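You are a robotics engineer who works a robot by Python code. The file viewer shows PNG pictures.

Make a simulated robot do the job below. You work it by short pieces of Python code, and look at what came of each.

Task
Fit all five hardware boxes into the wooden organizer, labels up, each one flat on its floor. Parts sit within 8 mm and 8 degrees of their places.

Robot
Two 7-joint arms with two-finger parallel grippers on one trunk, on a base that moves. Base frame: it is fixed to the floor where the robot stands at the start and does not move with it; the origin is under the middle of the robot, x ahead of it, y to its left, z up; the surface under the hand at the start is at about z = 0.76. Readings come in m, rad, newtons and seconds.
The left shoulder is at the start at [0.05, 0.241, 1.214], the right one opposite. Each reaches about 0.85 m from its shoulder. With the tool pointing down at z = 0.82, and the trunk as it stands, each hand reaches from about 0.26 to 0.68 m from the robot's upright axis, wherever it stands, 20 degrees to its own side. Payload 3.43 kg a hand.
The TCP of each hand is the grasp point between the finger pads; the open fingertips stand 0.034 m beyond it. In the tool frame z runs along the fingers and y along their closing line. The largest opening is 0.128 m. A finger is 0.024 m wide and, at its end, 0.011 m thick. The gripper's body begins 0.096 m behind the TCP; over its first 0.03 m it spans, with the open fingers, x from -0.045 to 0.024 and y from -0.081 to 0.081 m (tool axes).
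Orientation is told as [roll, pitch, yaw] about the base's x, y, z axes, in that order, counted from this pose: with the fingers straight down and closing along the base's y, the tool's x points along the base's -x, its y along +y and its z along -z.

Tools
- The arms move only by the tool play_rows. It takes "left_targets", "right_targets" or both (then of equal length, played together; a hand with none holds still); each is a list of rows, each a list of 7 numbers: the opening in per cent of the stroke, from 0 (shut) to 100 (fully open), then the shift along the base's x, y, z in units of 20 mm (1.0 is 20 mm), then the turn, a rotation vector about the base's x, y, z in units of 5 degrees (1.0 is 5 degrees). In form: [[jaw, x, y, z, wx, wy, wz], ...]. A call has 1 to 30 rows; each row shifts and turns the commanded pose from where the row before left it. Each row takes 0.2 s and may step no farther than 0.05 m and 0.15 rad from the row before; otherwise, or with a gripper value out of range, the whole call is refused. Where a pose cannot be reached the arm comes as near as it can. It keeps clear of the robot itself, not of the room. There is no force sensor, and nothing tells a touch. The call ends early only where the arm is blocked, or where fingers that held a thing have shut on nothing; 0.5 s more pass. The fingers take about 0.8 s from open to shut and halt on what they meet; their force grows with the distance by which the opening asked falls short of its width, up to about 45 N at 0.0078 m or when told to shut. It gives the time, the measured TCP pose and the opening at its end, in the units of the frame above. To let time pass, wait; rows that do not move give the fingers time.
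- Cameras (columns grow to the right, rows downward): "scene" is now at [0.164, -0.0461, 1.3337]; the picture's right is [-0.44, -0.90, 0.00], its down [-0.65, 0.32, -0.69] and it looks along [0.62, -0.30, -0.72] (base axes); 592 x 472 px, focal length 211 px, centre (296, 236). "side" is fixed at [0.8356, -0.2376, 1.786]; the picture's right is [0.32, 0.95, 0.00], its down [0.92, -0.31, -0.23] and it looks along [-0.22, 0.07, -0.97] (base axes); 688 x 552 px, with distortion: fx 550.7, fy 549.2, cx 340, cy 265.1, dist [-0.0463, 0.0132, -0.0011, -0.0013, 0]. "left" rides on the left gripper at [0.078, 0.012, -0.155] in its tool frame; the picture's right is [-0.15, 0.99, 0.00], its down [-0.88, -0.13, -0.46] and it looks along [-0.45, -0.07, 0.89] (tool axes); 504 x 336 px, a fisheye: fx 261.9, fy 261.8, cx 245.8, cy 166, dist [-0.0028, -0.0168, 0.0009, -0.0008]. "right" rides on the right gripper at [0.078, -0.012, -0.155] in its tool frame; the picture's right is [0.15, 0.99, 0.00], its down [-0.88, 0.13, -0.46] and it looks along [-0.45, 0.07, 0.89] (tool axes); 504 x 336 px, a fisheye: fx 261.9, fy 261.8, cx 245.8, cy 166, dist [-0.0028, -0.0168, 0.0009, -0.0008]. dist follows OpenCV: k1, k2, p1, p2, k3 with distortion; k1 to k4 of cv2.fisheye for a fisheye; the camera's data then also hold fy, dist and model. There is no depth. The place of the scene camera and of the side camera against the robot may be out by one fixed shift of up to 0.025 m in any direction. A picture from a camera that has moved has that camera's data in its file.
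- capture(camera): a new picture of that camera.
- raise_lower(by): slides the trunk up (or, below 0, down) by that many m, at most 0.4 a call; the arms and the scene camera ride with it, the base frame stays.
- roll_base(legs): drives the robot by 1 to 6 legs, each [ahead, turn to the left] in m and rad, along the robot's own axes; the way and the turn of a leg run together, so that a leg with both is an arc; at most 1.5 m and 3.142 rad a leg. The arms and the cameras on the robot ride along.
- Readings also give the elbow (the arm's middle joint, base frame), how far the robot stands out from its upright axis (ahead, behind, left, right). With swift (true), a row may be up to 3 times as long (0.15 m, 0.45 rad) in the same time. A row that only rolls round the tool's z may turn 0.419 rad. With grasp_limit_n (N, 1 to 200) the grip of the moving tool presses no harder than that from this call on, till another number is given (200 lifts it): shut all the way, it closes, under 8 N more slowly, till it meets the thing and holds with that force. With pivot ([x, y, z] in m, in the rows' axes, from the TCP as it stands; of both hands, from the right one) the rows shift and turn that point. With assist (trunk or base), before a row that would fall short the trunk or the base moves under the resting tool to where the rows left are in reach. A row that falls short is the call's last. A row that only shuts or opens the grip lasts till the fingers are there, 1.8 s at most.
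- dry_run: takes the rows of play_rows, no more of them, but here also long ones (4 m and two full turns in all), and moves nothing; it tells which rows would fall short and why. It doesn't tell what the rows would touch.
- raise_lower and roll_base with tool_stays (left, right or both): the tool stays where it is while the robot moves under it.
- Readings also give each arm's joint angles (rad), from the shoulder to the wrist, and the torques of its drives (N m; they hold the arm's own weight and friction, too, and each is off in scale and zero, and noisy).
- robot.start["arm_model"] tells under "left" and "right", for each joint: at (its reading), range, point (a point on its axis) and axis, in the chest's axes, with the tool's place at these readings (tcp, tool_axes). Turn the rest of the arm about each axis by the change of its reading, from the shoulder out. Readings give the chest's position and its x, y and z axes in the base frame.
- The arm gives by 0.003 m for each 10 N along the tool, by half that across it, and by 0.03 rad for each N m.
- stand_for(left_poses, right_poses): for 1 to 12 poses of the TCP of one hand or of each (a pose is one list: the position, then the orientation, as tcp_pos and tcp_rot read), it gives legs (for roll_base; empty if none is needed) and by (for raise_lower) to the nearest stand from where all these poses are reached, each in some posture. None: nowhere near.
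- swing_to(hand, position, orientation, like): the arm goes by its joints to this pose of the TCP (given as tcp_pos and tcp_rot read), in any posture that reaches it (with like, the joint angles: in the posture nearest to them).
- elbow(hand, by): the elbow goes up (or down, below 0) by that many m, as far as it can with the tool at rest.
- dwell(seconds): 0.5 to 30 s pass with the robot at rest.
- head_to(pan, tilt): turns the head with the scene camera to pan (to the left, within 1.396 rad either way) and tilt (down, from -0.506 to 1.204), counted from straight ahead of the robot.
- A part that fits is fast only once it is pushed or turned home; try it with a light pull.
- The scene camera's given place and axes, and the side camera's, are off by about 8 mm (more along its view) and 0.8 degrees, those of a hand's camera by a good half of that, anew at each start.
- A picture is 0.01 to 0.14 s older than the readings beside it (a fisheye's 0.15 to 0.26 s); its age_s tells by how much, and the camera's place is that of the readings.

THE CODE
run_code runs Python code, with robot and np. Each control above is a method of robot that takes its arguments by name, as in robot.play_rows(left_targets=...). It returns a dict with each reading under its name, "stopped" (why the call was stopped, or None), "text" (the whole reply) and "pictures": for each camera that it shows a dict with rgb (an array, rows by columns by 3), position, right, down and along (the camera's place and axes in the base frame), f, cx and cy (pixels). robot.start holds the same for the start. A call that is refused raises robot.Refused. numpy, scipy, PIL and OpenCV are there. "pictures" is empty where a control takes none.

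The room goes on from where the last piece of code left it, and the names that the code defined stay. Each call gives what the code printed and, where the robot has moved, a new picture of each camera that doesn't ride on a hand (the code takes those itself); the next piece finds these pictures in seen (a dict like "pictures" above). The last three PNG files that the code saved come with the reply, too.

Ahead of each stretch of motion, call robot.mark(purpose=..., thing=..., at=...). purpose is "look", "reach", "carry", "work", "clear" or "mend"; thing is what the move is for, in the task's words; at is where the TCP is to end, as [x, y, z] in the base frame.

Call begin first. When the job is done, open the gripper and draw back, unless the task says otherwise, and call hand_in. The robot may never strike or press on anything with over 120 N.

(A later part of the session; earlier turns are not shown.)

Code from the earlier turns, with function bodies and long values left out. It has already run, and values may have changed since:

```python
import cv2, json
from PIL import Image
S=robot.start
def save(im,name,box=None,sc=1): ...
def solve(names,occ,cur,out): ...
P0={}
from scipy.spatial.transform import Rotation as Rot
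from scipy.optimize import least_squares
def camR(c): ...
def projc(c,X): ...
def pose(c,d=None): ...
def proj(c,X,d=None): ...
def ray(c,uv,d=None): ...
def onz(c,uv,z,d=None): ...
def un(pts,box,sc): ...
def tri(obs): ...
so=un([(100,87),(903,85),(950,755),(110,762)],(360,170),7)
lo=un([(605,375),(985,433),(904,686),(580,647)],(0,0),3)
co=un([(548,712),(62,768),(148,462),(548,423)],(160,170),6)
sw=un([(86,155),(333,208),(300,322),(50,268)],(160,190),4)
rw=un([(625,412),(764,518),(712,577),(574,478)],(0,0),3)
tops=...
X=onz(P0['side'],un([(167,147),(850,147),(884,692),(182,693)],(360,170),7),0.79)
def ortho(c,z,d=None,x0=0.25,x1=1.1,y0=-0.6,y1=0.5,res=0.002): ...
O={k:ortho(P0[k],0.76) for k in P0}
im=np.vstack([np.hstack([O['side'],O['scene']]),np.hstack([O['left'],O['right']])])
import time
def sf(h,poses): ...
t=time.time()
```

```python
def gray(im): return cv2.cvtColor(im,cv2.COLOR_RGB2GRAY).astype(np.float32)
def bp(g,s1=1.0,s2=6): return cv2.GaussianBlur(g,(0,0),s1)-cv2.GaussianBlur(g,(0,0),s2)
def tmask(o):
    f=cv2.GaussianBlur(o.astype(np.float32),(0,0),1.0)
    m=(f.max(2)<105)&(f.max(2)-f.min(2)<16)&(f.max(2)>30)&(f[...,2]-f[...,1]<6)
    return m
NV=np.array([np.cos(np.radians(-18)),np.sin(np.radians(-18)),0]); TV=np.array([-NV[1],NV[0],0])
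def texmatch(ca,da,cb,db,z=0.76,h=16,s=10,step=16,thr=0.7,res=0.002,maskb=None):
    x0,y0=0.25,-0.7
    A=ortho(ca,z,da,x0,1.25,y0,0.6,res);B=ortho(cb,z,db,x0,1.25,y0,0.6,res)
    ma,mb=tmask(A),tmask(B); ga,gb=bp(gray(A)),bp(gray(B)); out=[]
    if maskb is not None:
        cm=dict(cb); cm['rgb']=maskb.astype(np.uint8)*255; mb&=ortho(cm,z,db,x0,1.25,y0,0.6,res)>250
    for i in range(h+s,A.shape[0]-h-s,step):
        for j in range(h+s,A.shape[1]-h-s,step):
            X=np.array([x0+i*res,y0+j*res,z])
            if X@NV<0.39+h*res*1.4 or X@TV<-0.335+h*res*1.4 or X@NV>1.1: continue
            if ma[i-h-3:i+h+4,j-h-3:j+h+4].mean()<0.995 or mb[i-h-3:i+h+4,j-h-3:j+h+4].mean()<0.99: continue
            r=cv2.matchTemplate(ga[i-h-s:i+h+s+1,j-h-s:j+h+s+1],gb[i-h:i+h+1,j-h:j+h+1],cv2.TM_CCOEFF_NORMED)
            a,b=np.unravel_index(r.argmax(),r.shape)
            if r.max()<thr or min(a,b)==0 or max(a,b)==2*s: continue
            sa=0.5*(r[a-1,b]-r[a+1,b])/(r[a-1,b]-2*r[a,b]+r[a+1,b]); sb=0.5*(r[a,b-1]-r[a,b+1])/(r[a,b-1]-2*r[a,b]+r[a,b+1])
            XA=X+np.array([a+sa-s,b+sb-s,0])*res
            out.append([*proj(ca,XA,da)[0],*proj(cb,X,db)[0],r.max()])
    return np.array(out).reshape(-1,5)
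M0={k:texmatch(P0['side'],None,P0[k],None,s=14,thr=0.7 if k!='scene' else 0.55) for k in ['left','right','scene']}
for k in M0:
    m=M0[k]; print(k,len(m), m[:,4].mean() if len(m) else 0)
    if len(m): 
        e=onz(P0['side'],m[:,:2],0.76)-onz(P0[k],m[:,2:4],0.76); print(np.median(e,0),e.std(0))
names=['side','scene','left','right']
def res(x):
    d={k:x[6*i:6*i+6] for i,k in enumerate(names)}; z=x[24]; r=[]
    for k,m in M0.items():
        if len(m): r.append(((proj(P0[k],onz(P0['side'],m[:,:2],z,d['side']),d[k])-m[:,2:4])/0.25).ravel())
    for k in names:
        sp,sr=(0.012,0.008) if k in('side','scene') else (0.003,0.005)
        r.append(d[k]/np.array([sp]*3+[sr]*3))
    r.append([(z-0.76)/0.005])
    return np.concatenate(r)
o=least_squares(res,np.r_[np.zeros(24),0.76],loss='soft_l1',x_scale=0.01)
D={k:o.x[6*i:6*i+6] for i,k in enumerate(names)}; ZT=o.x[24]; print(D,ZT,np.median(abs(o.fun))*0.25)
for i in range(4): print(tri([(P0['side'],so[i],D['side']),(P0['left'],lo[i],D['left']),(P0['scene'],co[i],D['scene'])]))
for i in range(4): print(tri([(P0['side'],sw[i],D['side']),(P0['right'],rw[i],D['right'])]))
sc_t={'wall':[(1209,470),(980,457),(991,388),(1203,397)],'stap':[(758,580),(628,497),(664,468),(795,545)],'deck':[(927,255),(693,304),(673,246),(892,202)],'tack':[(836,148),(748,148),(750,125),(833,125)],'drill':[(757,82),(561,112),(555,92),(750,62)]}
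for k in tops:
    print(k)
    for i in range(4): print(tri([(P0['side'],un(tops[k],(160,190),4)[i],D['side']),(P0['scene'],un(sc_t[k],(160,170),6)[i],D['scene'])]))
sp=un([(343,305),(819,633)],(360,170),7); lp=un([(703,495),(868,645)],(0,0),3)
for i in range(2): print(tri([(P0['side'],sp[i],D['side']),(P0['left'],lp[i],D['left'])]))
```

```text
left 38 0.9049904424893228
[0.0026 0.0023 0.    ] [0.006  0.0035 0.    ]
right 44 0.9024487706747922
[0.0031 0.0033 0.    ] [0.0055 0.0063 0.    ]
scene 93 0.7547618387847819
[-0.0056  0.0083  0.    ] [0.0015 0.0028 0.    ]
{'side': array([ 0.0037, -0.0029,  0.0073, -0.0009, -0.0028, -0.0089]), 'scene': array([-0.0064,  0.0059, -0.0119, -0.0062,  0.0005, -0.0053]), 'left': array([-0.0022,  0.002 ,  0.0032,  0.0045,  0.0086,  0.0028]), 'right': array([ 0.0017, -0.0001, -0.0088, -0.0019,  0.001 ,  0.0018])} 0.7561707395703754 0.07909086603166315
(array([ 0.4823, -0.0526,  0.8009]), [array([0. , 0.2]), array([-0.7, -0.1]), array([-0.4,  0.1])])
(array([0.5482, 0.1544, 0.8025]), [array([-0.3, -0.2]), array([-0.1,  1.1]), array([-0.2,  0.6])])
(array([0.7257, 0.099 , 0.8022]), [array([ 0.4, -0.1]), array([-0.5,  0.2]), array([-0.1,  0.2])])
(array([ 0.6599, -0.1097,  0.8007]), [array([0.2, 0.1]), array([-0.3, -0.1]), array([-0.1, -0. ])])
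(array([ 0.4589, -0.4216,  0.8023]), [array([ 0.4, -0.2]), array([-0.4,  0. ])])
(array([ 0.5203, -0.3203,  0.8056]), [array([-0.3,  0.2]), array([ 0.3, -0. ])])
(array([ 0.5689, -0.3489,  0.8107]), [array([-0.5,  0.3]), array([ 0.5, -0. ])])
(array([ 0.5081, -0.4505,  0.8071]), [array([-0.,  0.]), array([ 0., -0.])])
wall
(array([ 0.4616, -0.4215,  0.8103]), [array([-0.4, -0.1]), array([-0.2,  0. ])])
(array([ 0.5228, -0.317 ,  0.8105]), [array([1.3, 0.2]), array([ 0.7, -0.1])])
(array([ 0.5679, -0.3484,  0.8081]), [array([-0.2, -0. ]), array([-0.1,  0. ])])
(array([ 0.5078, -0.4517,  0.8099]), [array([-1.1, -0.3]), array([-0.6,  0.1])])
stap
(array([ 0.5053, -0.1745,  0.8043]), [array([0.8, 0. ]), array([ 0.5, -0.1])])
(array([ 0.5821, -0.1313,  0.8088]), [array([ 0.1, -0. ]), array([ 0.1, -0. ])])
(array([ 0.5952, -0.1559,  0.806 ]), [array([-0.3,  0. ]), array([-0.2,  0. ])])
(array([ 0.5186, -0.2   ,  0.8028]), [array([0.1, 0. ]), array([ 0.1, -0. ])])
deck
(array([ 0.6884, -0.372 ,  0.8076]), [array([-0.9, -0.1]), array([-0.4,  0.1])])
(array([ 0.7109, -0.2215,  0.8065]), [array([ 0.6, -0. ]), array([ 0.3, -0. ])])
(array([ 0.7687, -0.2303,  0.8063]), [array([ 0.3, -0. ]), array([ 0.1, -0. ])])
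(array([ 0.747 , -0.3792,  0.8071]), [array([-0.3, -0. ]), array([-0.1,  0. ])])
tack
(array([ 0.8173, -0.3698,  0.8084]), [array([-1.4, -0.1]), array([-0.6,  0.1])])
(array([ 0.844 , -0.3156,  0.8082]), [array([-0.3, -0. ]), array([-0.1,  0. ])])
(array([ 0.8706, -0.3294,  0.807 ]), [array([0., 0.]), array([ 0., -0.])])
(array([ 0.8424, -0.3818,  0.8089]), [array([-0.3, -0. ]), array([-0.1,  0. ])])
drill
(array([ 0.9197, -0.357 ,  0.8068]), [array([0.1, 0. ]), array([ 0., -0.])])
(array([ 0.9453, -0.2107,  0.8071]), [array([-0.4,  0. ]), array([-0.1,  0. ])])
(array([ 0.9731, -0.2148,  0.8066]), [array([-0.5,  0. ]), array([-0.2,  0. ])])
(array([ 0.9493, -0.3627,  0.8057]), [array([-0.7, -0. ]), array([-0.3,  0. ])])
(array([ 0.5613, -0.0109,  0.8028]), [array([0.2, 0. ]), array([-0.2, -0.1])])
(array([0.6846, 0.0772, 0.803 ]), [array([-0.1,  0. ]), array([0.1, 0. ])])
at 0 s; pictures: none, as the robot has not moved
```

```python
def endpose(legs,s=(0,0,0)):
    x,y,h=s
    for a,t in legs:
        if abs(t)<1e-6: x+=a*np.cos(h); y+=a*np.sin(h)
        else: x+=a/t*(np.sin(h+t)-np.sin(h)); y-=a/t*(np.cos(h+t)-np.cos(h)); h+=t
    return x,y,h
t0=time.time()
for z in [0.835,0.72]:
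 for n in [0.90,0.92,0.94,0.96]:
  for tt in [-0.2,-0.1,0.0,0.15,0.3]:
    p=n*NV+tt*TV
    r=robot.stand_for(right_poses=[[float(p[0]),float(p[1]),z,0,0,1.3]])
    if r['legs'] is None: print(z,n,tt,None); continue
    x,y,h=endpose(r['legs']); sh=np.array([x+0.05*np.cos(h)+0.241*np.sin(h),y+0.05*np.sin(h)-0.241*np.cos(h)])
    print(z,n,tt,np.round([x,y,np.degrees(h)],3),r['by'],'edge',round(0.381-x*NV[0]-y*NV[1],3),'reach',round(np.linalg.norm(sh-p[:2]),3))
print(time.time()-t0)
```

```text
0.835 0.9 -0.2 [ 0.15  -0.075 59.989] -0.1 edge 0.215 reach 0.518
0.835 0.9 -0.1 [ 0.15  -0.075 59.989] -0.1 edge 0.215 reach 0.494
0.835 0.9 0.0 [ 0.15  -0.075 59.989] -0.1 edge 0.215 reach 0.489
0.835 0.9 0.15 [ 0.225  0.15  59.989] -0.1 edge 0.213 reach 0.49
0.835 0.9 0.3 [ 0.225  0.15  59.989] -0.1 edge 0.213 reach 0.494
0.835 0.92 -0.2 [ 0.15  -0.075 59.989] -0.1 edge 0.215 reach 0.537
0.835 0.92 -0.1 [ 0.15  -0.075 59.989] -0.1 edge 0.215 reach 0.513
0.835 0.92 0.0 [ 0.15  -0.075 59.989] -0.1 edge 0.215 reach 0.509
0.835 0.92 0.15 [ 0.225  0.15  59.989] -0.1 edge 0.213 reach 0.51
0.835 0.92 0.3 [ 0.225  0.15  59.989] -0.1 edge 0.213 reach 0.514
0.835 0.94 -0.2 [ 0.15  -0.075 59.989] -0.1 edge 0.215 reach 0.556
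0.835 0.94 -0.1 [ 0.15  -0.075 59.989] -0.1 edge 0.215 reach 0.533
0.835 0.94 0.0 [ 0.15  -0.075 59.989] -0.1 edge 0.215 reach 0.529
0.835 0.94 0.15 [ 0.225  0.15  59.989] -0.1 edge 0.213 reach 0.53
0.835 0.94 0.3 [ 0.225  0.15  59.989] -0.1 edge 0.213 reach 0.534
0.835 0.96 -0.2 [ 0.15  -0.075 59.989] -0.1 edge 0.215 reach 0.575
0.835 0.96 -0.1 [ 0.15  -0.075 59.989] -0.1 edge 0.215 reach 0.553
0.835 0.96 0.0 [ 0.15  -0.075 59.989] -0.1 edge 0.215 reach 0.549
0.835 0.96 0.15 [ 0.225  0.15  59.989] -0.1 edge 0.213 reach 0.55
0.835 0.96 0.3 [ 0.225  0.15  59.989] -0.1 edge 0.213 reach 0.553
0.72 0.9 -0.2 [ 0.15  -0.075 30.023] -0.3 edge 0.215 reach 0.524
0.72 0.9 -0.1 [ 0.15  -0.075 59.989] -0.2 edge 0.215 reach 0.494
0.72 0.9 0.0 [ 0.15  -0.075 59.989] -0.2 edge 0.215 reach 0.489
0.72 0.9 0.15 [ 0.225  0.075 59.989] -0.3 edge 0.19 reach 0.463
0.72 0.9 0.3 [ 0.225  0.075 59.989] -0.3 edge 0.19 reach 0.49
0.72 0.92 -0.2 [ 0.15  -0.075 30.023] -0.3 edge 0.215 reach 0.544
0.72 0.92 -0.1 [ 0.15  -0.075 59.989] -0.2 edge 0.215 reach 0.513
0.72 0.92 0.0 [ 0.15  -0.075 59.989] -0.2 edge 0.215 reach 0.509
0.72 0.92 0.15 [ 0.225  0.075 59.989] -0.3 edge 0.19 reach 0.483
0.72 0.92 0.3 [ 0.3    0.3   59.989] -0.3 edge 0.188 reach 0.487
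0.72 0.94 -0.2 [ 0.15  -0.075 30.023] -0.3 edge 0.215 reach 0.564
0.72 0.94 -0.1 [ 0.15  -0.075 59.989] -0.2 edge 0.215 reach 0.533
0.72 0.94 0.0 [ 0.15  -0.075 59.989] -0.2 edge 0.215 reach 0.529
0.72 0.94 0.15 [ 0.225  0.075 59.989] -0.3 edge 0.19 reach 0.503
0.72 0.94 0.3 [ 0.3    0.3   59.989] -0.3 edge 0.188 reach 0.507
0.72 0.96 -0.2 [ 0.15  -0.075 59.989] -0.2 edge 0.215 reach 0.575
0.72 0.96 -0.1 [ 0.15  -0.075 59.989] -0.2 edge 0.215 reach 0.553
0.72 0.96 0.0 [ 0.15  -0.075 59.989] -0.2 edge 0.215 reach 0.549
0.72 0.96 0.15 [ 0.225  0.075 59.989] -0.3 edge 0.19 reach 0.523
0.72 0.96 0.3 [ 0.3    0.3   59.989] -0.3 edge 0.188 reach 0.527
21.905532121658325
at 0 s; pictures: scene, side
```

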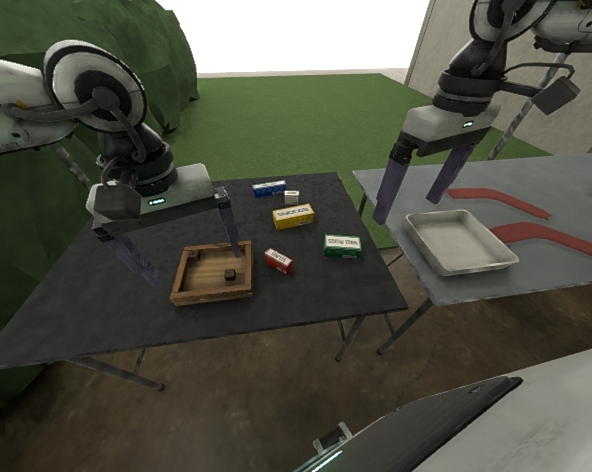

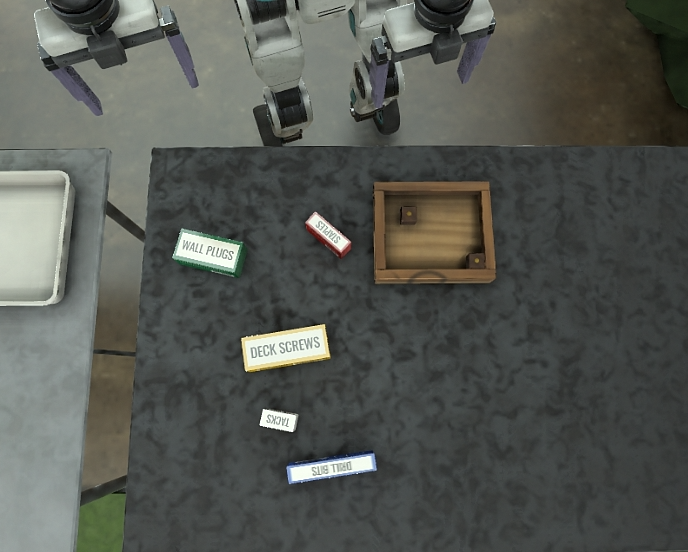

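```python
def W(n,t,z=0): return n*NV+t*TV+np.array([0,0,z])
def Rz(a): return Rot.from_euler('z',a,degrees=True).as_matrix()
def rel(p,yaw,st):
    x,y,h,by=st; return Rz(-h)@(np.array(p)-[x,y,by]),yaw-h
def dry(seq,start=None):
    p,yw=start or (np.array(S['right_tcp_pos']),0); rows=[]
    for q,y2 in seq:
        rows.append([100,*map(float,(q-p)/0.02),0,0,float((y2-yw)/5)]); p,yw=q,y2
    return robot.dry_run(right_targets=rows)
oc=np.array([0.604,0.0228,0]); 
def cell(c,r,z): return oc+TV*(c-2.5)*0.03+NV*(r-2)*0.03+[0,0,z]
print(oc@NV,oc@TV)
st=(0.15,-0.075,60,-0.12)
for flip in [0,-180]:
    seq=[rel([0.73,-0.30,0.93],81+flip,st),rel([0.73,-0.30,0.825],81+flip,st),rel([0.73,-0.30,0.90],81+flip,st),rel(cell(3,2.5,0.90),72+flip,st),rel(cell(3,2.5,0.84),72+flip,st),rel(cell(3,2.5,0.90),72+flip,st),
     rel(W(0.998,-0.043,0.88),80+flip,st),rel(W(0.998,-0.043,0.825),80+flip,st),rel(W(0.998,-0.043,0.89),80+flip,st),rel(cell(0,4,0.91),72+flip,st),rel(cell(0,4,0.84),72+flip,st)]
    r=dry(seq); print(r.keys()); print(r['text'])
```

```text
0.567392548370524 0.20833035317399773
dict_keys(['stopped', 'text', 'right hand would fall short', 'pictures'])
right hand would fall short: row 1, 2, 3, 4, 7, 8, 9, 10 (row 1: joint 1, 6, 7 at its end (1 is at the shoulder); short by 0.206 m and 0.192 rad; another posture of the arm reaches the last pose; with assist the robot looks for a place from which the rows are in reach)
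dict_keys(['stopped', 'text', 'every row is in reach', 'pictures'])
every row is in reach
at 0 s; pictures: scene, side
```

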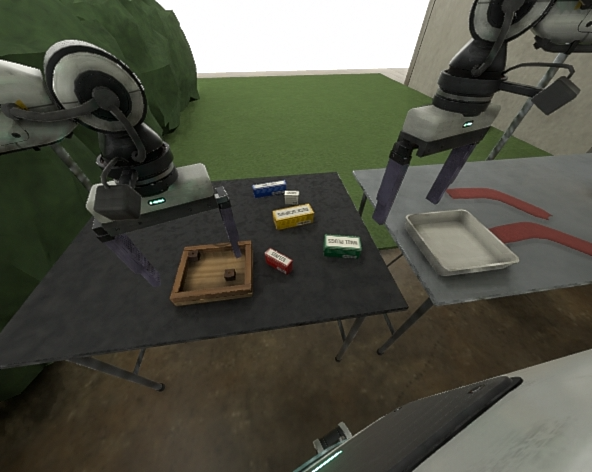

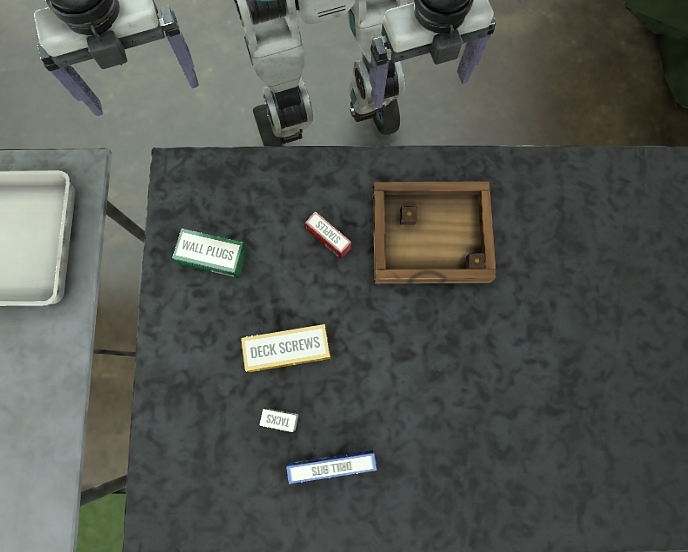

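```python
def fullseq(st):
    L=[([0.73,-0.30,0.90],-99),([0.73,-0.30,0.825],-99),(cell(3,2.5,0.90),-108),(cell(3,2.5,0.84),-108),
     (W(0.998,-0.043,0.825),-100),(W(0.998,-0.043,0.89),-100),(cell(0,4,0.91),-108),(cell(0,4,0.84),-108),
     ([0.844,-0.349,0.89],-118),([0.844,-0.349,0.825],-118),(cell(0.5,0,0.91),-108),(cell(0.5,0,0.84),-108),
     (W(0.66,0,0.91),-70),([0.514,-0.385,0.89],-31),([0.514,-0.385,0.825],-31),(W(0.66,0,0.91),-25),(cell(3.5,0.5,0.91),-18),(cell(3.5,0.5,0.84),-18),
     ([0.55,-0.165,0.89],30),([0.55,-0.165,0.825],30),(cell(0,1,0.91),-18),(cell(0,1,0.84),-18)]
    return [rel(p,y,st) for p,y in L]
t0=time.time()
for h,tt in [(60,-0.025),(50,-0.025),(45,0.0),(45,-0.03),(40,0.02)]:
  for by in [-0.06,-0.1]:
    p=W(0.168,tt)
    try: print(h,tt,by,dry(fullseq((p[0],p[1],h,by)))['text'],round(time.time()-t0))
    except Exception as e: print(e)
```

```text
row 19 goes too far
row 19 goes too far
row 19 goes too far
row 19 goes too far
row 19 goes too far
row 19 goes too far
row 19 goes too far
row 19 goes too far
row 19 goes too far
row 19 goes too far
at 0 s; pictures: scene, side
```

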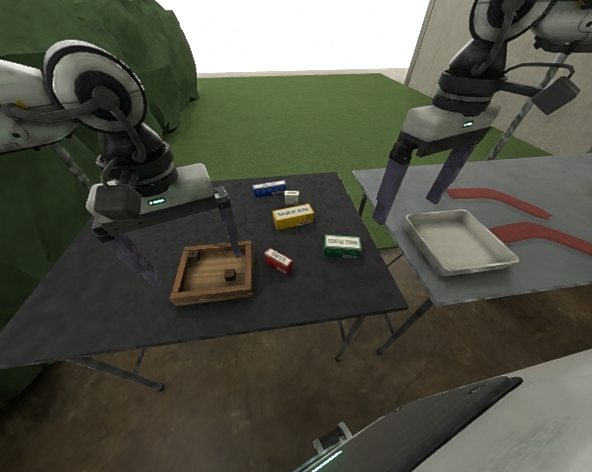

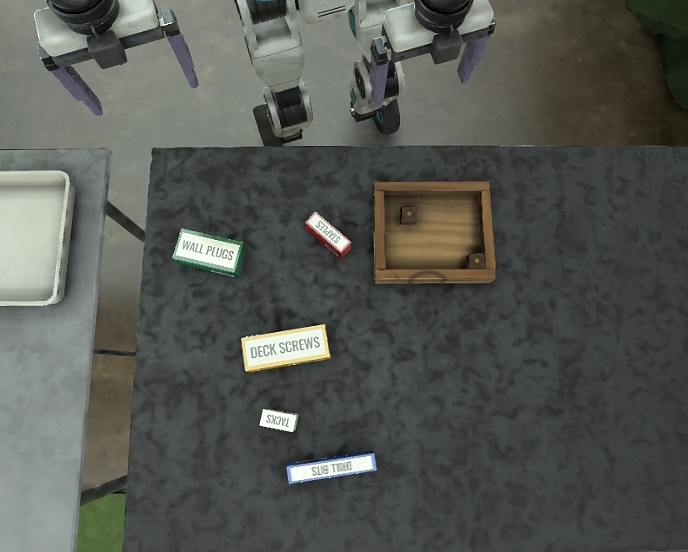

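```python
t0=time.time()
for h,tt in [(60,-0.025),(50,-0.025),(45,0.0),(25,-0.025),(10,-0.025)]:
  for by in [-0.06,-0.11]:
    p=W(0.168,tt); q=fullseq((p[0],p[1],h,by))
    for nm,s in [('A',q[:12]),('B',q[12:])]:
        try: print(h,tt,by,nm,dry(s)['text'][:170],round(time.time()-t0))
        except Exception as e: print(e)
```

```text
60 -0.025 -0.06 A right hand would fall short: row 11, 12 (row 11: joint 4 at its end (1 is at the shoulder); short by 0.106 m and 0.035 rad; the last pose is in reach with the trunk moved 2
60 -0.025 -0.06 B right hand would fall short: row 7, 8, 9, 10 (row 7: joint 4 at its end (1 is at the shoulder); short by 0.147 m and 0.524 rad; the last pose is in reach with the trunk m 3
60 -0.025 -0.11 A right hand would fall short: row 11, 12 (row 11: joint 4 at its end (1 is at the shoulder); short by 0.106 m and 0.035 rad; the last pose is in reach with the trunk moved 6
60 -0.025 -0.11 B right hand would fall short: row 2, 3, 4, 7, 8, 9, 10 (row 2: joint 2, 6 at its end (1 is at the shoulder); short by 0.172 m and 0.541 rad; the last pose is in reach with 7
50 -0.025 -0.06 A every row is in reach 7
50 -0.025 -0.06 B right hand would fall short: row 7, 8, 9 (row 7: joint 4 at its end (1 is at the shoulder); short by 0.09 m and 0.314 rad; another posture of the arm reaches the last pos 8
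50 -0.025 -0.11 A every row is in reach 9
50 -0.025 -0.11 B right hand would fall short: row 2, 7, 8, 9 (row 2: joint 1, 4, 6 at its end (1 is at the shoulder); short by 0.097 m and 0.314 rad; another posture of the arm reaches th 10
45 0.0 -0.06 A every row is in reach 11
45 0.0 -0.06 B right hand would fall short: row 7, 8, 9 (row 7: joint 4 at its end (1 is at the shoulder); short by 0.09 m and 0.314 rad; another posture of the arm reaches the last pos 13
45 0.0 -0.11 A every row is in reach 13
45 0.0 -0.11 B right hand would fall short: row 2, 7, 8, 9 (row 2: joint 1, 4, 6 at its end (1 is at the shoulder); short by 0.065 m and 0.209 rad; another posture of the arm reaches th 14
25 -0.025 -0.06 A right hand would fall short: row 3, 4, 5, 6, 7, 10, 11, 12 (row 3: joint 1, 2 at its end (1 is at the shoulder); short by 0.081 m and 0.035 rad; another posture of the ar 15
25 -0.025 -0.06 B right hand would fall short: row 5, 6, 7 (row 5: the arm would meet the other arm; short by 0.042 m and 0.017 rad; another posture of the arm reaches the last pose; with  16
25 -0.025 -0.11 A right hand would fall short: row 3, 4, 5, 6, 7, 11, 12 (row 3: joint 1, 2 at its end (1 is at the shoulder); short by 0.058 m and 0.017 rad; another posture of the arm re 17
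25 -0.025 -0.11 B right hand would fall short: row 5, 6, 7 (row 5: the arm would meet the other arm; short by 0.012 m and 0.0 rad; another posture of the arm reaches the last pose; with as 18
10 -0.025 -0.06 A right hand would fall short: row 3, 4, 5, 6, 7, 8, 9, 10, 11, 12 (row 3: joint 1, 2 at its end (1 is at the shoulder); short by 0.358 m and 0.157 rad; the last pose is in 20
10 -0.025 -0.06 B right hand would fall short: row 5, 6, 7, 9, 10 (row 5: the arm would meet the other arm; short by 0.154 m and 0.07 rad; the last pose is in reach with the trunk moved by 22
10 -0.025 -0.11 A right hand would fall short: row 3, 4, 5, 6, 7, 8, 9, 10, 11, 12 (row 3: joint 1, 2 at its end (1 is at the shoulder); short by 0.253 m and 0.122 rad; the last pose is in 24
10 -0.025 -0.11 B right hand would fall short: row 5, 6, 7, 9, 10 (row 5: the arm would meet the other arm; short by 0.127 m and 0.052 rad; the last pose is in reach with the trunk moved b 26
at 0 s; pictures: scene, side
```

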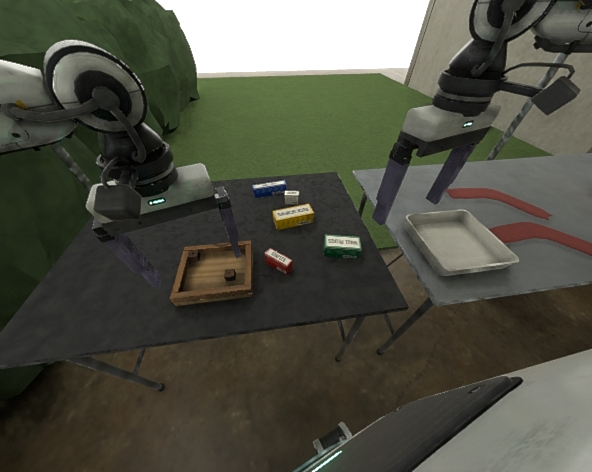

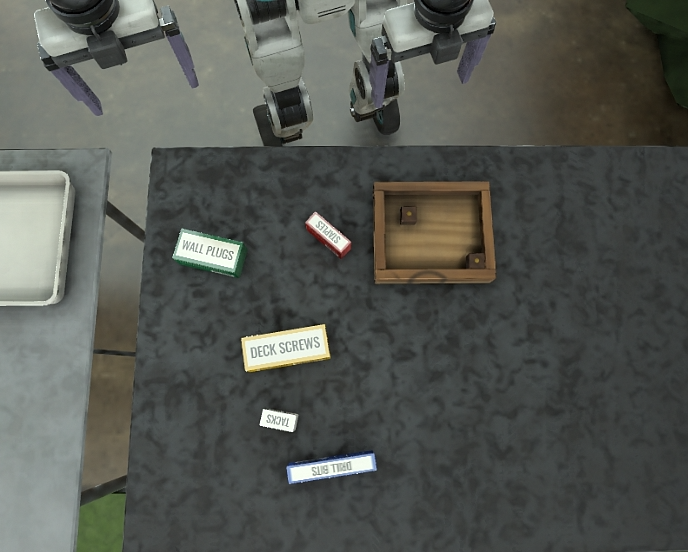

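```python
for uv in [(338,361),(379,352),(162,388)]:
    X=onz(P0['scene'],uv,0.015,D['scene'])[0]; print('foot',X@NV,X@TV)
def seqB(st):
    L=[(W(0.66,0,0.91),-70),([0.514,-0.385,0.89],-31),([0.514,-0.385,0.825],-31),([0.514,-0.385,0.89],-31),(W(0.66,0,0.91),-25),(cell(3.5,0.5,0.91),-18),(cell(3.5,0.5,0.84),-18),(cell(0.5,0,0.90),-108),
     ([0.576,-0.15,0.88],30),([0.576,-0.15,0.825],30),([0.576,-0.15,0.90],30),(cell(0,1,0.91),-18),(cell(0,1,0.84),-18),([0.524,-0.18,0.875],30),([0.524,-0.18,0.825],30)]
    return [rel(p,y,st) for p,y in L]
t0=time.time()
for h,tt in [(48,-0.04),(45,-0.03),(45,-0.05),(48,-0.07),(42,-0.03)]:
  for by in [-0.06,-0.08]:
    p=W(0.168,tt); st=(p[0],p[1],h,by)
    for nm,s in [('A',fullseq(st)[:12]),('B',seqB(st))]:
        try: print(h,tt,by,nm,dry(s)['text'][:140],round(time.time()-t0))
        except Exception as e: print(e)
```

```text
foot 0.41969736494965965 -0.2613452598301467
foot 0.4316404112182559 -0.5047434530227898
foot 0.4245639380884932 0.6657940678441141
48 -0.04 -0.06 A every row is in reach 0
48 -0.04 -0.06 B right hand would fall short: row 5, 14, 15 (row 5: joint 4 at its end (1 is at the shoulder); short by 0.183 m and 0.087 rad; the last pose  2
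48 -0.04 -0.08 A every row is in reach 3
48 -0.04 -0.08 B right hand would fall short: row 2, 5, 14, 15 (row 2: joint 4, 6 at its end (1 is at the shoulder); short by 0.075 m and 0.244 rad; the last 4
45 -0.03 -0.06 A every row is in reach 4
45 -0.03 -0.06 B right hand would fall short: row 14, 15 (row 14: joint 4 at its end (1 is at the shoulder); short by 0.084 m and 0.471 rad; the last pose is 7
45 -0.03 -0.08 A every row is in reach 7
45 -0.03 -0.08 B right hand would fall short: row 5, 14, 15 (row 5: joint 4, 6 at its end (1 is at the shoulder); short by 0.183 m and 0.087 rad; the last po 8
45 -0.05 -0.06 A every row is in reach 9
45 -0.05 -0.06 B right hand would fall short: row 2, 5, 14, 15 (row 2: joint 4, 6 at its end (1 is at the shoulder); short by 0.075 m and 0.244 rad; the last 10
45 -0.05 -0.08 A every row is in reach 10
45 -0.05 -0.08 B right hand would fall short: row 2, 3, 4, 5, 14, 15 (row 2: joint 4, 6 at its end (1 is at the shoulder); short by 0.075 m and 0.244 rad; th 11
48 -0.07 -0.06 A every row is in reach 12
48 -0.07 -0.06 B right hand would fall short: row 2, 3, 4, 5, 14, 15 (row 2: joint 4, 6 at its end (1 is at the shoulder); short by 0.086 m and 0.279 rad; th 13
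48 -0.07 -0.08 A every row is in reach 13
48 -0.07 -0.08 B right hand would fall short: row 2, 3, 4, 5, 14, 15 (row 2: joint 4, 6 at its end (1 is at the shoulder); short by 0.097 m and 0.314 rad; th 14
42 -0.03 -0.06 A every row is in reach 15
42 -0.03 -0.06 B right hand would fall short: row 7, 14, 15 (row 7: joint 1, 2 at its end (1 is at the shoulder); short by 0.005 m and 0.0 rad; the last pose 16
42 -0.03 -0.08 A every row is in reach 16
42 -0.03 -0.08 B right hand would fall short: row 5, 14, 15 (row 5: joint 4, 6 at its end (1 is at the shoulder); short by 0.183 m and 0.087 rad; the last po 17
at 0 s; pictures: scene, side
```

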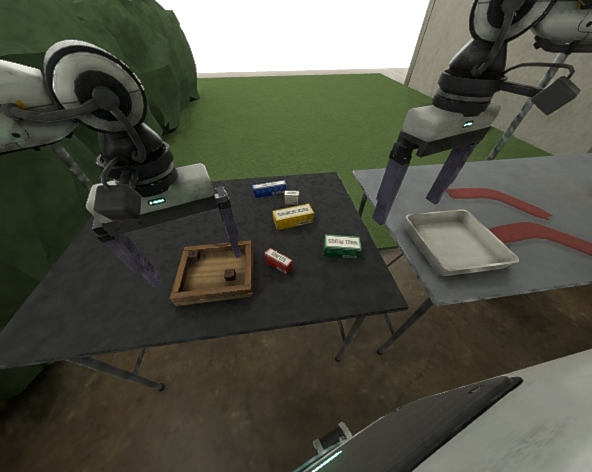

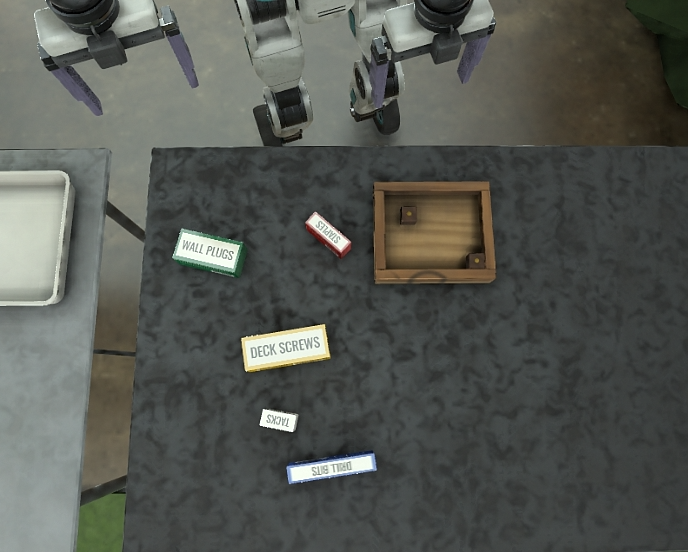

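```python
p=W(0.168,-0.03); x0,y0,h0=S['robot x, y, heading']
a=np.arctan2(p[1]-y0,p[0]-x0); dist=np.hypot(p[1]-y0,p[0]-x0)
robot.mark(purpose='reach',thing='deck screws box',at=[0.729,-0.301,0.823])
r=robot.roll_base(legs=[[0,float(a-h0)],[float(dist),0],[0,float(np.radians(45)-a)]]); print(r['text'])
last=r
```

```text
time_s: 6.1
left_tcp_pos: [0.448, 0.2416, 1.0536]
left_tcp_rot: [0.001, -0.001, 0.762]
left_width: 0.128
left_joint angles: [1.782, 0.295, -1.597, 1.613, -1.367, 1.597, -1.824]
left_joint torques: [13.13, 0.51, 7.45, -1.91, 0.12, 0.08, 0.1]
left_elbow: [0.1817, 0.3851, 1.2784]
right_tcp_pos: [0.6563, -0.0985, 1.1074]
right_tcp_rot: [0.001, -0.001, 0.76]
right_width: 0.128
right_joint angles: [-0.239, 1.984, 0.461, 2.042, -1.126, 1.557, -2.527]
right_joint torques: [7.71, 7.33, 5.28, -2.45, 0.0, 0.0, 0.04]
right_elbow: [0.5771, -0.3881, 1.3378]
trunk travel left (down, up): [-0.385, 0.016]
robot x, y, heading: [0.1469, -0.0828, 0.767]
stands out: [0.485, 0.28, 0.367, 0.594]
chest position: [0.1485, -0.082, 1.2136]
chest axes: [[0.7232, 0.6906, 0.0], [-0.6906, 0.7232, 0.0002], [0.0001, -0.0002, 1.0]]
head pan, tilt: [-0.456, 0.81]
at 6 s; pictures: scene, side
```

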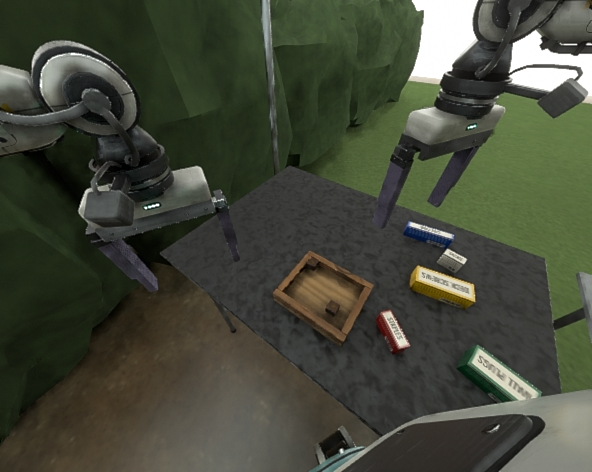

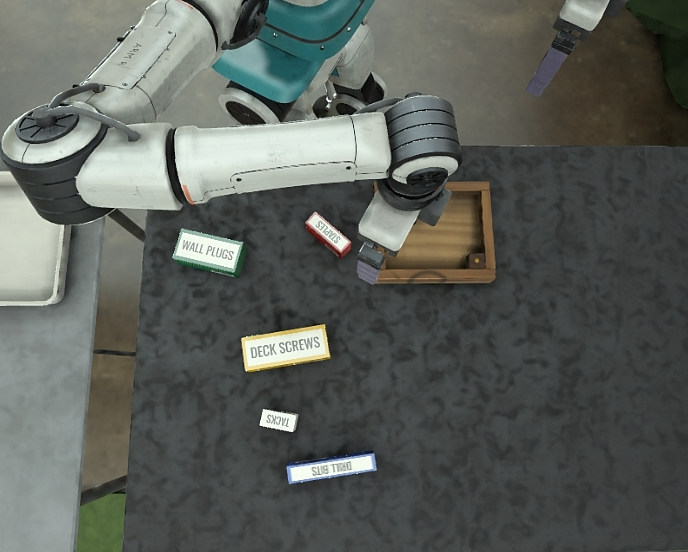

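```python
VIEWS=[]
def addview(name,c,rd,tag):
    VIEWS.append(dict(name=name,c=c,rd=rd,tag=tag)); return len(VIEWS)-1
for k in ['side','scene','left','right']: addview(k,P0[k],S,'start')
def snap(name,tag):
    c=robot.capture(camera=name)['pictures'][name]; i=addview(name,c,last,tag); print('view',i,name,tag); return c
for k in ['scene','left','right']: snap(k,'stand')
save(VIEWS[-1]['c']['rgb'],'a.png',None,2); save(VIEWS[-2]['c']['rgb'],'b.png',None,2)
for v in VIEWS:
    if v['name'] in('left','right'):
        h=v['name']; Rt=Rot.from_euler('xyz',v['rd'][h+'_tcp_rot']).as_matrix()@np.diag([-1,1,-1])
        print(h,Rt.T@(v['c']['position']-v['rd'][h+'_tcp_pos']),Rot.from_matrix(Rt.T@camR(v['c'])).as_rotvec())
st0=(np.array(last['right_tcp_pos']),np.degrees(last['right_tcp_rot'][2]))
for by in [-0.04,-0.06,-0.08]:
    st=(0,0,0,by)
    print(by,dry(fullseq(st)[:12],st0)['text'][:150]); print(by,dry(seqB(st),st0)['text'][:150])
    print(by,dry([rel([0.73,-0.30,0.90],-99,st)]+[rel(W(n,-0.043,0.823),-100,st) for n in (0.99,1.0,1.005,1.01,1.015,1.02)],st0)['text'][:150])
```

```text
view 4 scene stand
view 5 left stand
view 6 right stand
left [ 0.0772  0.0116 -0.1531] [-0.3511 -0.4072  1.6806]
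right [ 0.0781 -0.0126 -0.1556] [-0.3894 -0.3366  1.3933]
left [ 0.0764  0.0114 -0.1532] [-0.3475 -0.4065  1.6802]
right [ 0.079  -0.0119 -0.1553] [-0.3893 -0.3358  1.3952]
-0.04 every row is in reach
-0.04 right hand would fall short: row 7, 14, 15 (row 7: joint 1, 2 at its end (1 is at the shoulder); short by 0.008 m and 0.0 rad; the last pose is in rea
-0.04 right hand would fall short: row 4, 5, 6, 7 (row 4: the arm is stretched; short by 0.005 m and 0.0 rad; no clear posture reaches the last pose from he
-0.06 every row is in reach
-0.06 right hand would fall short: row 14, 15 (row 14: joint 4 at its end (1 is at the shoulder); short by 0.074 m and 0.419 rad; the last pose is in reach 
-0.06 right hand would fall short: row 5, 6, 7 (row 5: the arm is stretched; short by 0.007 m and 0.0 rad; no clear posture reaches the last pose from here;
-0.08 every row is in reach
-0.08 right hand would fall short: row 14, 15 (row 14: joint 4 at its end (1 is at the shoulder); short by 0.081 m and 0.454 rad; the last pose is in reach 
-0.08 right hand would fall short: row 5, 6, 7 (row 5: the arm is stretched; short by 0.004 m and 0.0 rad; no clear posture reaches the last pose from here;
at 6 s; pictures: scene, side, a.png, b.png
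```

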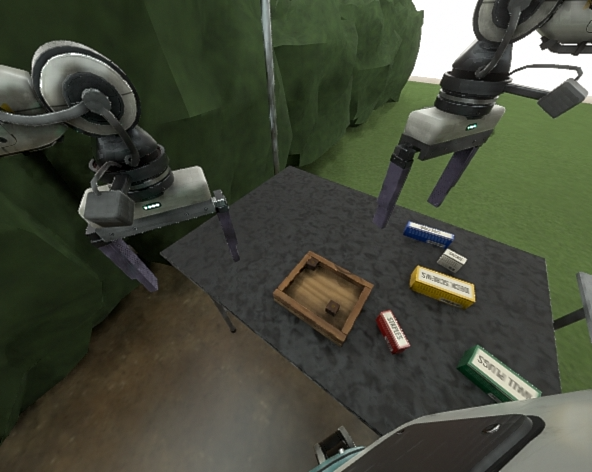

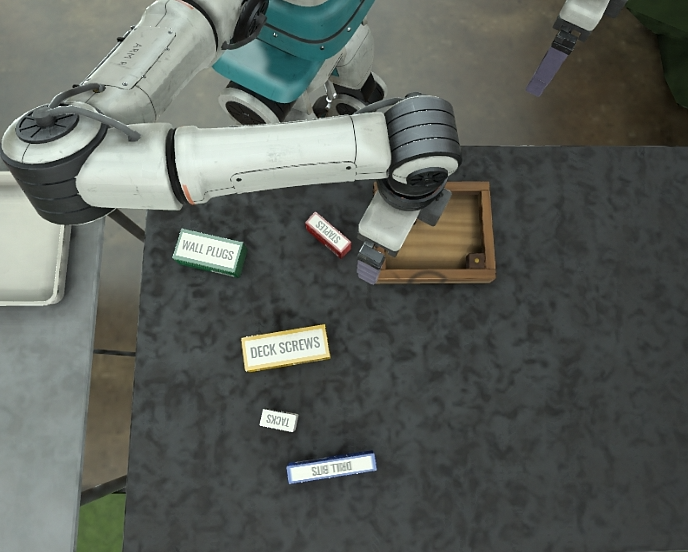

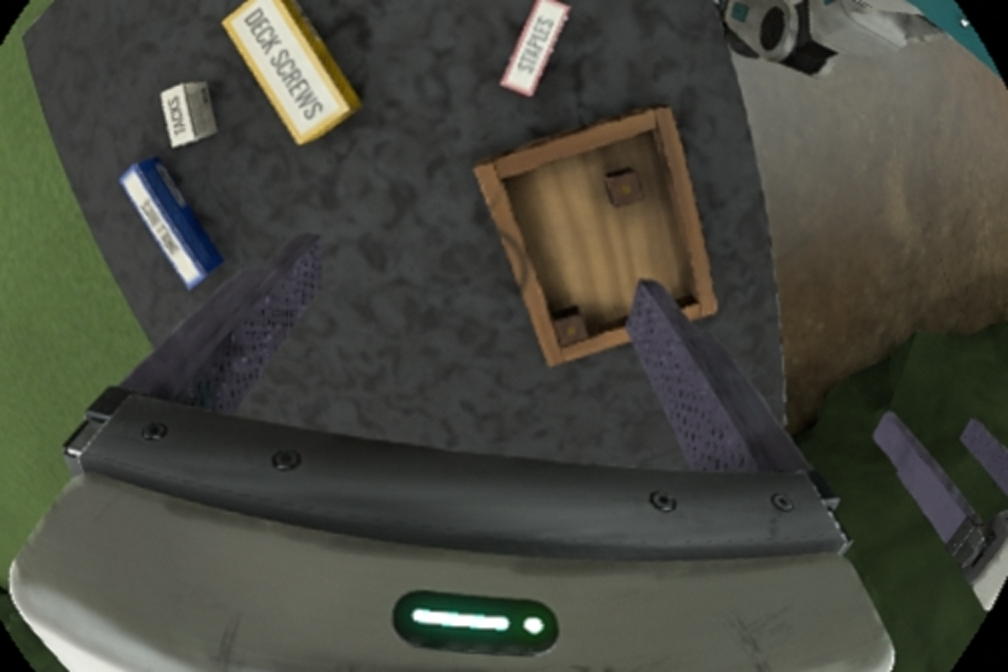

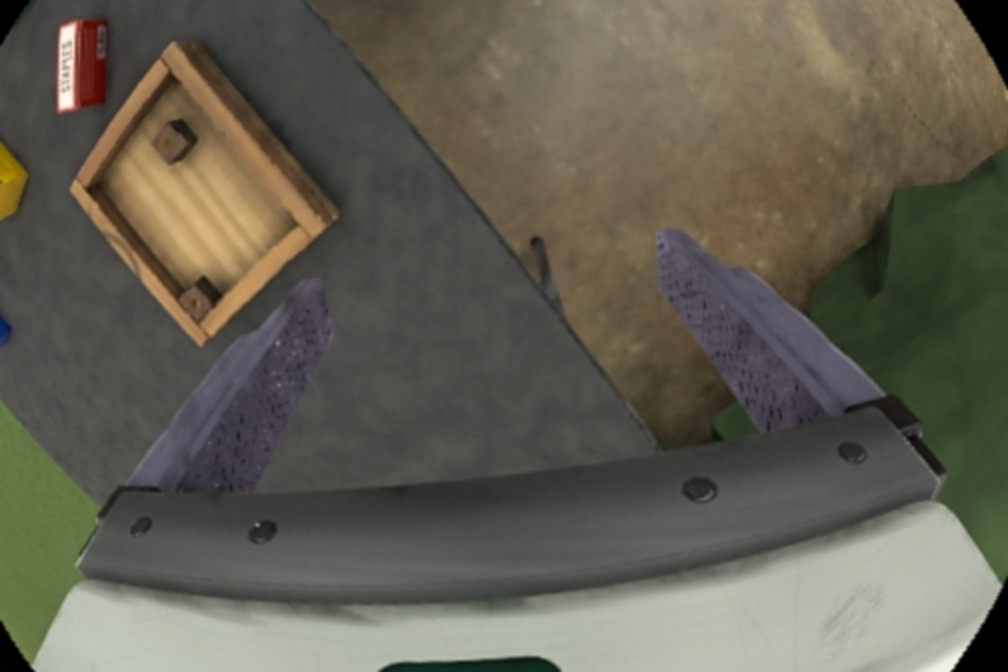

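```python
from scipy.ndimage import map_coordinates, gaussian_filter1d
PAR={};PRI={}
def par(k,v,s,mean=None):
    PAR[k]=np.array(v,float); PRI[k]=(np.array(v if mean is None else mean,float),np.array(s,float)*np.ones(len(v)))
for k in names:
    sp,sr=(0.012,0.008) if k in('side','scene') else (0.003,0.005)
    par('m_'+k,D[k],[sp,sp,sp*1.6]+[sr]*3,np.zeros(6))
par('zt',[0.757],0.005,[0.76])
par('org',[0.604,0.0228,np.radians(72)],[0.02,0.02,0.1])
par('od',[0.0925,0.0765,0.017,0.045,0.02,0.0303,0.0135,0.045],0.01) # a,b,wall,top,floor,pitch,post half,post top
par('H',[0.05],0.01)
BX={'deck':(0.729,-0.301,81.3,.15,.058),'wall':(0.514,-0.385,59.2,.119,.057),'stap':(0.550,-0.165,30,.088,.028),'tack':(0.8436,-0.349,62.5,.058,.028),'drill':(0.947,-0.2863,80.3,.15,.028)}
for k,b in BX.items(): par('p_'+k,[b[0],b[1],np.radians(b[2])],[0.02,0.02,0.1]); par('d_'+k,b[3:],0.01)
def vd(i,P=None):
    P=P or PAR; v=VIEWS[i]; return P['m_'+v['name']]+P.get('v%d'%i,0)
def Rzr(a): c,s=np.cos(a),np.sin(a); return np.array([[c,-s,0],[s,c,0],[0,0,1]])
def cuboids(P,v):
    zt=P['zt'][0]; a,b,w,ht,hf,pt,ph,pz=P['od']; og=P[v.get('org','org')]; R=Rzr(og[2]); o=np.array([og[0],og[1],zt]); C={}
    C['outer']=(o+[0,0,ht/2],R,np.array([a+w,b+w,ht/2]))
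    C['inner']=(o+[0,0,(ht+hf)/2],R,np.array([a,b,(ht-hf)/2]))
    for nm,(c,r) in (('post1',(1,1)),('post2',(5,4))): C[nm]=(o+R@[(c-2.5)*pt,-(r-2)*pt,(pz+hf)/2],R,np.array([ph,ph,(pz-hf)/2]))
    for k in BX:
        s=v.get('state',{}).get(k,'p_'+k)
        if s is None: continue
        q=P[s]; hs=np.array([*P['d_'+k]/2,P['H'][0]/2])
        if len(q)==3: C[k]=(np.array([q[0],q[1],zt+hs[2]+(0 if s.startswith('p_') else hf)]),Rzr(q[2]),hs)
        else: C[k]=(q[:3],Rot.from_euler('xyz',q[3:]).as_matrix(),hs)
    return C
def solids(P,C):
    a,b,w,ht,hf=P['od'][:5]; c,R,h=C['outer']; L=[C[k] for k in C if k not in('outer','inner')]
    for s in(-1,1): L+=[(c+R@[s*(a+w/2),0,0],R,np.array([w/2,b+w,ht/2])),(c+R@[0,s*(b+w/2),0],R,np.array([a+w,w/2,ht/2]))]
    return L
def hits(o,X,cub,shr=0.0002):
    c,R,h=cub; h=h-shr; o=(o-c)@R; d=(X-c)@R-o; d[abs(d)<1e-9]=1e-9
    t1=(-h-o)/d;t2=(h-o)/d; tn=np.minimum(t1,t2).max(1); tf=np.maximum(t1,t2).min(1); return (tn<tf)&(tn<1)&(tf>0)
EDG=[(ax,s1,s2) for ax in range(3) for s1 in(-1,1) for s2 in(-1,1)]
def edgepts(i,P=None,step=4.0):
    P=P or PAR; v=VIEWS[i]; c=v['c']; d=vd(i,P); C=cuboids(P,v); So=solids(P,C); _,o=pose(c,d); out=[]
    for k,(cc,R,h) in C.items():
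        ol=(o-cc)@R
        for ax,s1,s2 in EDG:
            j1,j2=[j for j in range(3) if j!=ax]; e=np.zeros(3); e[j1]=s1;e[j2]=s2; t=np.eye(3)[ax]
            ends=proj(c,cc+(np.array([e-t,e+t])*h)@R.T,d); Lp=np.linalg.norm(ends[0]-ends[1]); n=int(min((Lp-3)/step,40))
            if n<1: continue
            q=e+np.outer(((np.arange(n)+0.5)/n*2-1)*(1-3/Lp),t); X=cc+(q*h)@R.T
            vis=~np.any([hits(o,X,s) for s in So],0); uv=proj(c,X,d); tg=proj(c,X+R@t*0.001,d)-uv; tg/=np.linalg.norm(tg,axis=1)[:,None]
            nr=np.c_[-tg[:,1],tg[:,0]]; ow=proj(c,X+R@e*0.001,d)-uv; nr*=np.sign((nr*ow).sum(1)+1e-12)[:,None]
            Hh,Ww=c['rgb'].shape[:2]; vis&=(uv[:,0]>5)&(uv[:,0]<Ww-6)&(uv[:,1]>5)&(uv[:,1]<Hh-6)
            if v.get('mask') is not None: vis&=v['mask'][np.clip(uv[:,1],0,Hh-1).astype(int),np.clip(uv[:,0],0,Ww-1).astype(int)]
            sil=(ol[j1]*s1>h[j1])!=(ol[j2]*s2>h[j2])
            if vis.any(): out.append(dict(k=k,ax=ax,e=e,q=q[vis],uv=uv[vis],nr=nr[vis],tg=tg[vis],sil=sil))
    return out
def overlay(i,box,sc,gain=1.0):
    im=VIEWS[i]['c']['rgb'][box[1]:box[3],box[0]:box[2]]; im=cv2.resize(im,None,fx=sc,fy=sc,interpolation=cv2.INTER_CUBIC)
    im=(255*(im/255.)**(1/gain)).astype(np.uint8)
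    for E in edgepts(i,step=2.0):
        for u in E['uv']: cv2.circle(im,tuple(np.round((u-box[:2]+0.5)*sc-0.5).astype(int).tolist()),1,(0,255,255) if E['k'] not in BX else (255,0,255),-1)
    return im
def polymask(polys,sc):
    m=np.ones((336,504),np.uint8)
    for p in polys: cv2.fillPoly(m,[np.round(np.array(p)/sc).astype(np.int32)],0)
    return cv2.erode(m,np.ones((9,9),np.uint8))>0
BODY_R=[(0,560),(65,440),(108,386),(250,412),(500,452),(830,472),(900,660),(0,672)]
MOPEN={'right':polymask([BODY_R,[(120,390),(180,320),(240,272),(270,265),(305,233),(323,236),(322,290),(235,415)],[(640,280),(660,282),(740,365),(808,472),(690,472),(625,325)]],2),
 'left':polymask([[(0,672),(78,560),(120,487),(600,455),(890,395),(945,470),(1008,600),(1008,672)],[(130,490),(225,345),(260,325),(305,278),(323,280),(333,330),(255,492)],[(656,230),(680,228),(720,265),(745,268),(885,398),(760,432),(660,285)]],2)}
for v in VIEWS: v['mask']=MOPEN.get(v['name'])
def findedges(i,rng=2.5,only=None,thr=3.0):
    v=VIEWS[i]; im=v['c']['rgb'].astype(np.float32); g=im@np.array([.3,.55,.15],np.float32); obs=[]; ss=np.arange(-rng-1,rng+1.01,0.25)
    for E in edgepts(i):
        k=E['k']
        if only is not None and k not in only: continue
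        if k in BX and not E['sil']: continue
        if k=='outer' and not E['sil']: continue
        if k=='inner' and (E['ax']==2): continue
        if k.startswith('post') and not E['sil']: continue
        pts=E['uv'][:,None,None,:]+E['nr'][:,None,None,:]*ss[None,:,None,None]+E['tg'][:,None,None,:]*np.arange(-1.5,1.6,0.75)[None,None,:,None]
        pr=map_coordinates(g,[pts[...,1],pts[...,0]],order=1).mean(2); gr=abs(gaussian_filter1d(pr,2.2,axis=1,order=1,mode='nearest'))*4
        for j in range(len(pr)):
            pk=[a for a in range(4,len(ss)-4) if gr[j,a]>=gr[j,a-1] and gr[j,a]>gr[j,a+1] and gr[j,a]>thr]
            if not pk: continue
            a=max(pk,key=lambda a:gr[j,a]**0.7*np.exp(-0.5*(ss[a]/(0.6*rng))**2)); y=gr[j,a-1:a+2]; s=ss[a]+0.125*(y[0]-y[2])/(y[0]-2*y[1]+y[2])
            obs.append((k,E['q'][j],E['uv'][j]+s*E['nr'][j],E['nr'][j],min(1,gr[j,a]/12)*(0.5 if E['e'][2]<0 else 1)))
    v['edges']={k:[np.array([o[j] for o in obs if o[0]==k]) for j in(1,2,3,4)] for k in {o[0] for o in obs}}
def findtex(i,s=6):
    v=VIEWS[i]; v['tex']=texmatch(VIEWS[0]['c'],vd(0),v['c'],vd(i),z=PAR['zt'][0],s=s,h=12,step=14,thr=0.75 if v['name']!='scene' else 0.65,maskb=v.get('mask'))
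def vres(i,P):
    v=VIEWS[i]; d=vd(i,P); r=[np.zeros(0)]; m=v.get('tex')
    if m is not None and len(m): r.append(((proj(VIEWS[0]['c'],onz(v['c'],m[:,2:4],P['zt'][0],d),vd(0,P))-m[:,:2])/0.2).ravel())
    if v.get('edges'):
        C=cuboids(P,v); Xs=[];U=[];N=[];Wt=[]
        for k,(q,uv,nr,w) in v['edges'].items():
            cc,R,h=C[k]; Xs.append(cc+(q*h)@R.T);U.append(uv);N.append(nr);Wt.append(w)
        r.append(((proj(v['c'],np.vstack(Xs),d)-np.vstack(U))*np.vstack(N)).sum(1)*np.concatenate(Wt)/0.45)
    return np.concatenate(r)
def fit(keys,views,verbose=True):
    n=np.cumsum([0]+[len(PAR[k]) for k in keys])
    def up(x): P=dict(PAR); P.update({k:x[n[j]:n[j+1]] for j,k in enumerate(keys)}); return P
    def f(x):
        P=up(x); r=np.concatenate([vres(i,P) for i in views]); r=np.sign(r)*np.sqrt(2.25*np.log1p(r*r/2.25))
        return np.concatenate([r]+[(P[k]-PRI[k][0])/PRI[k][1] for k in keys])
    o=least_squares(f,np.concatenate([PAR[k] for k in keys]),x_scale=0.001,max_nfev=15,ftol=1e-5); PAR.update(up(o.x))
    sd=np.sqrt(np.diag(np.linalg.inv(o.jac.T@o.jac)))
    if verbose:
        for j,k in enumerate(keys): print(k,PAR[k],'+-',np.round(sd[n[j]:n[j+1]]*1000,1))
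for i,v in enumerate(VIEWS):
    if v['name']!='side': par('v%d'%i,np.zeros(6),[0.0005]*3+[0.0012]*3); findtex(i,10); print(i,len(v['tex']))
t0=time.time()
fit([k for k in PAR if k[0] in 'mv']+['zt'],range(len(VIEWS))); print(time.time()-t0)
Image.fromarray(overlay(6,(40,0,380,200),4)).save('a.png'); Image.fromarray(overlay(0,(160,170,510,500),3)).save('b.png')
```

```text
1 149
2 58
3 70
4 419
5 2
6 115
m_side [ 0.0032 -0.0034  0.0179 -0.0012 -0.005  -0.008 ] +- [2.1 2.8 4.3 0.4 0.7 2.6]
m_scene [-0.0037  0.0037 -0.0011 -0.005  -0.0008 -0.0056] +- [1.  1.9 2.  0.9 2.  2.1]
m_left [-0.007   0.0026  0.0072  0.0039  0.0076  0.0047] +- [1.  1.6 2.3 1.3 1.6 2.5]
m_right [ 0.0034  0.0004 -0.0053 -0.0005 -0.0003  0.0008] +- [2.4 1.7 2.5 1.1 1.5 2.5]
v1 [-0.0003  0.001  -0.0018 -0.0004  0.0005  0.0008] +- [0.4 0.4 0.4 0.9 0.9 0.8]
v2 [-0.0001  0.0005  0.0001 -0.0011  0.0006 -0.0012] +- [0.5 0.5 0.5 1.1 0.9 1.1]
v3 [-0.0012  0.0006  0.0009 -0.0023 -0.0004  0.0011] +- [0.4 0.4 0.4 0.9 0.9 0.9]
v4 [ 0.0003 -0.001   0.0018  0.0003 -0.0005 -0.001 ] +- [0.4 0.4 0.4 0.9 0.9 0.8]
v5 [-0.0001 -0.0004  0.      0.0014 -0.0001  0.0015] +- [0.5 0.5 0.5 1.1 1.  1.1]
v6 [ 0.0013 -0.0006 -0.0009  0.0023  0.0004 -0.0011] +- [0.4 0.4 0.4 0.9 0.9 0.9]
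zt [0.7593] +- [3.1]
0.6010754108428955
at 6 s; pictures: a.png, b.png
```

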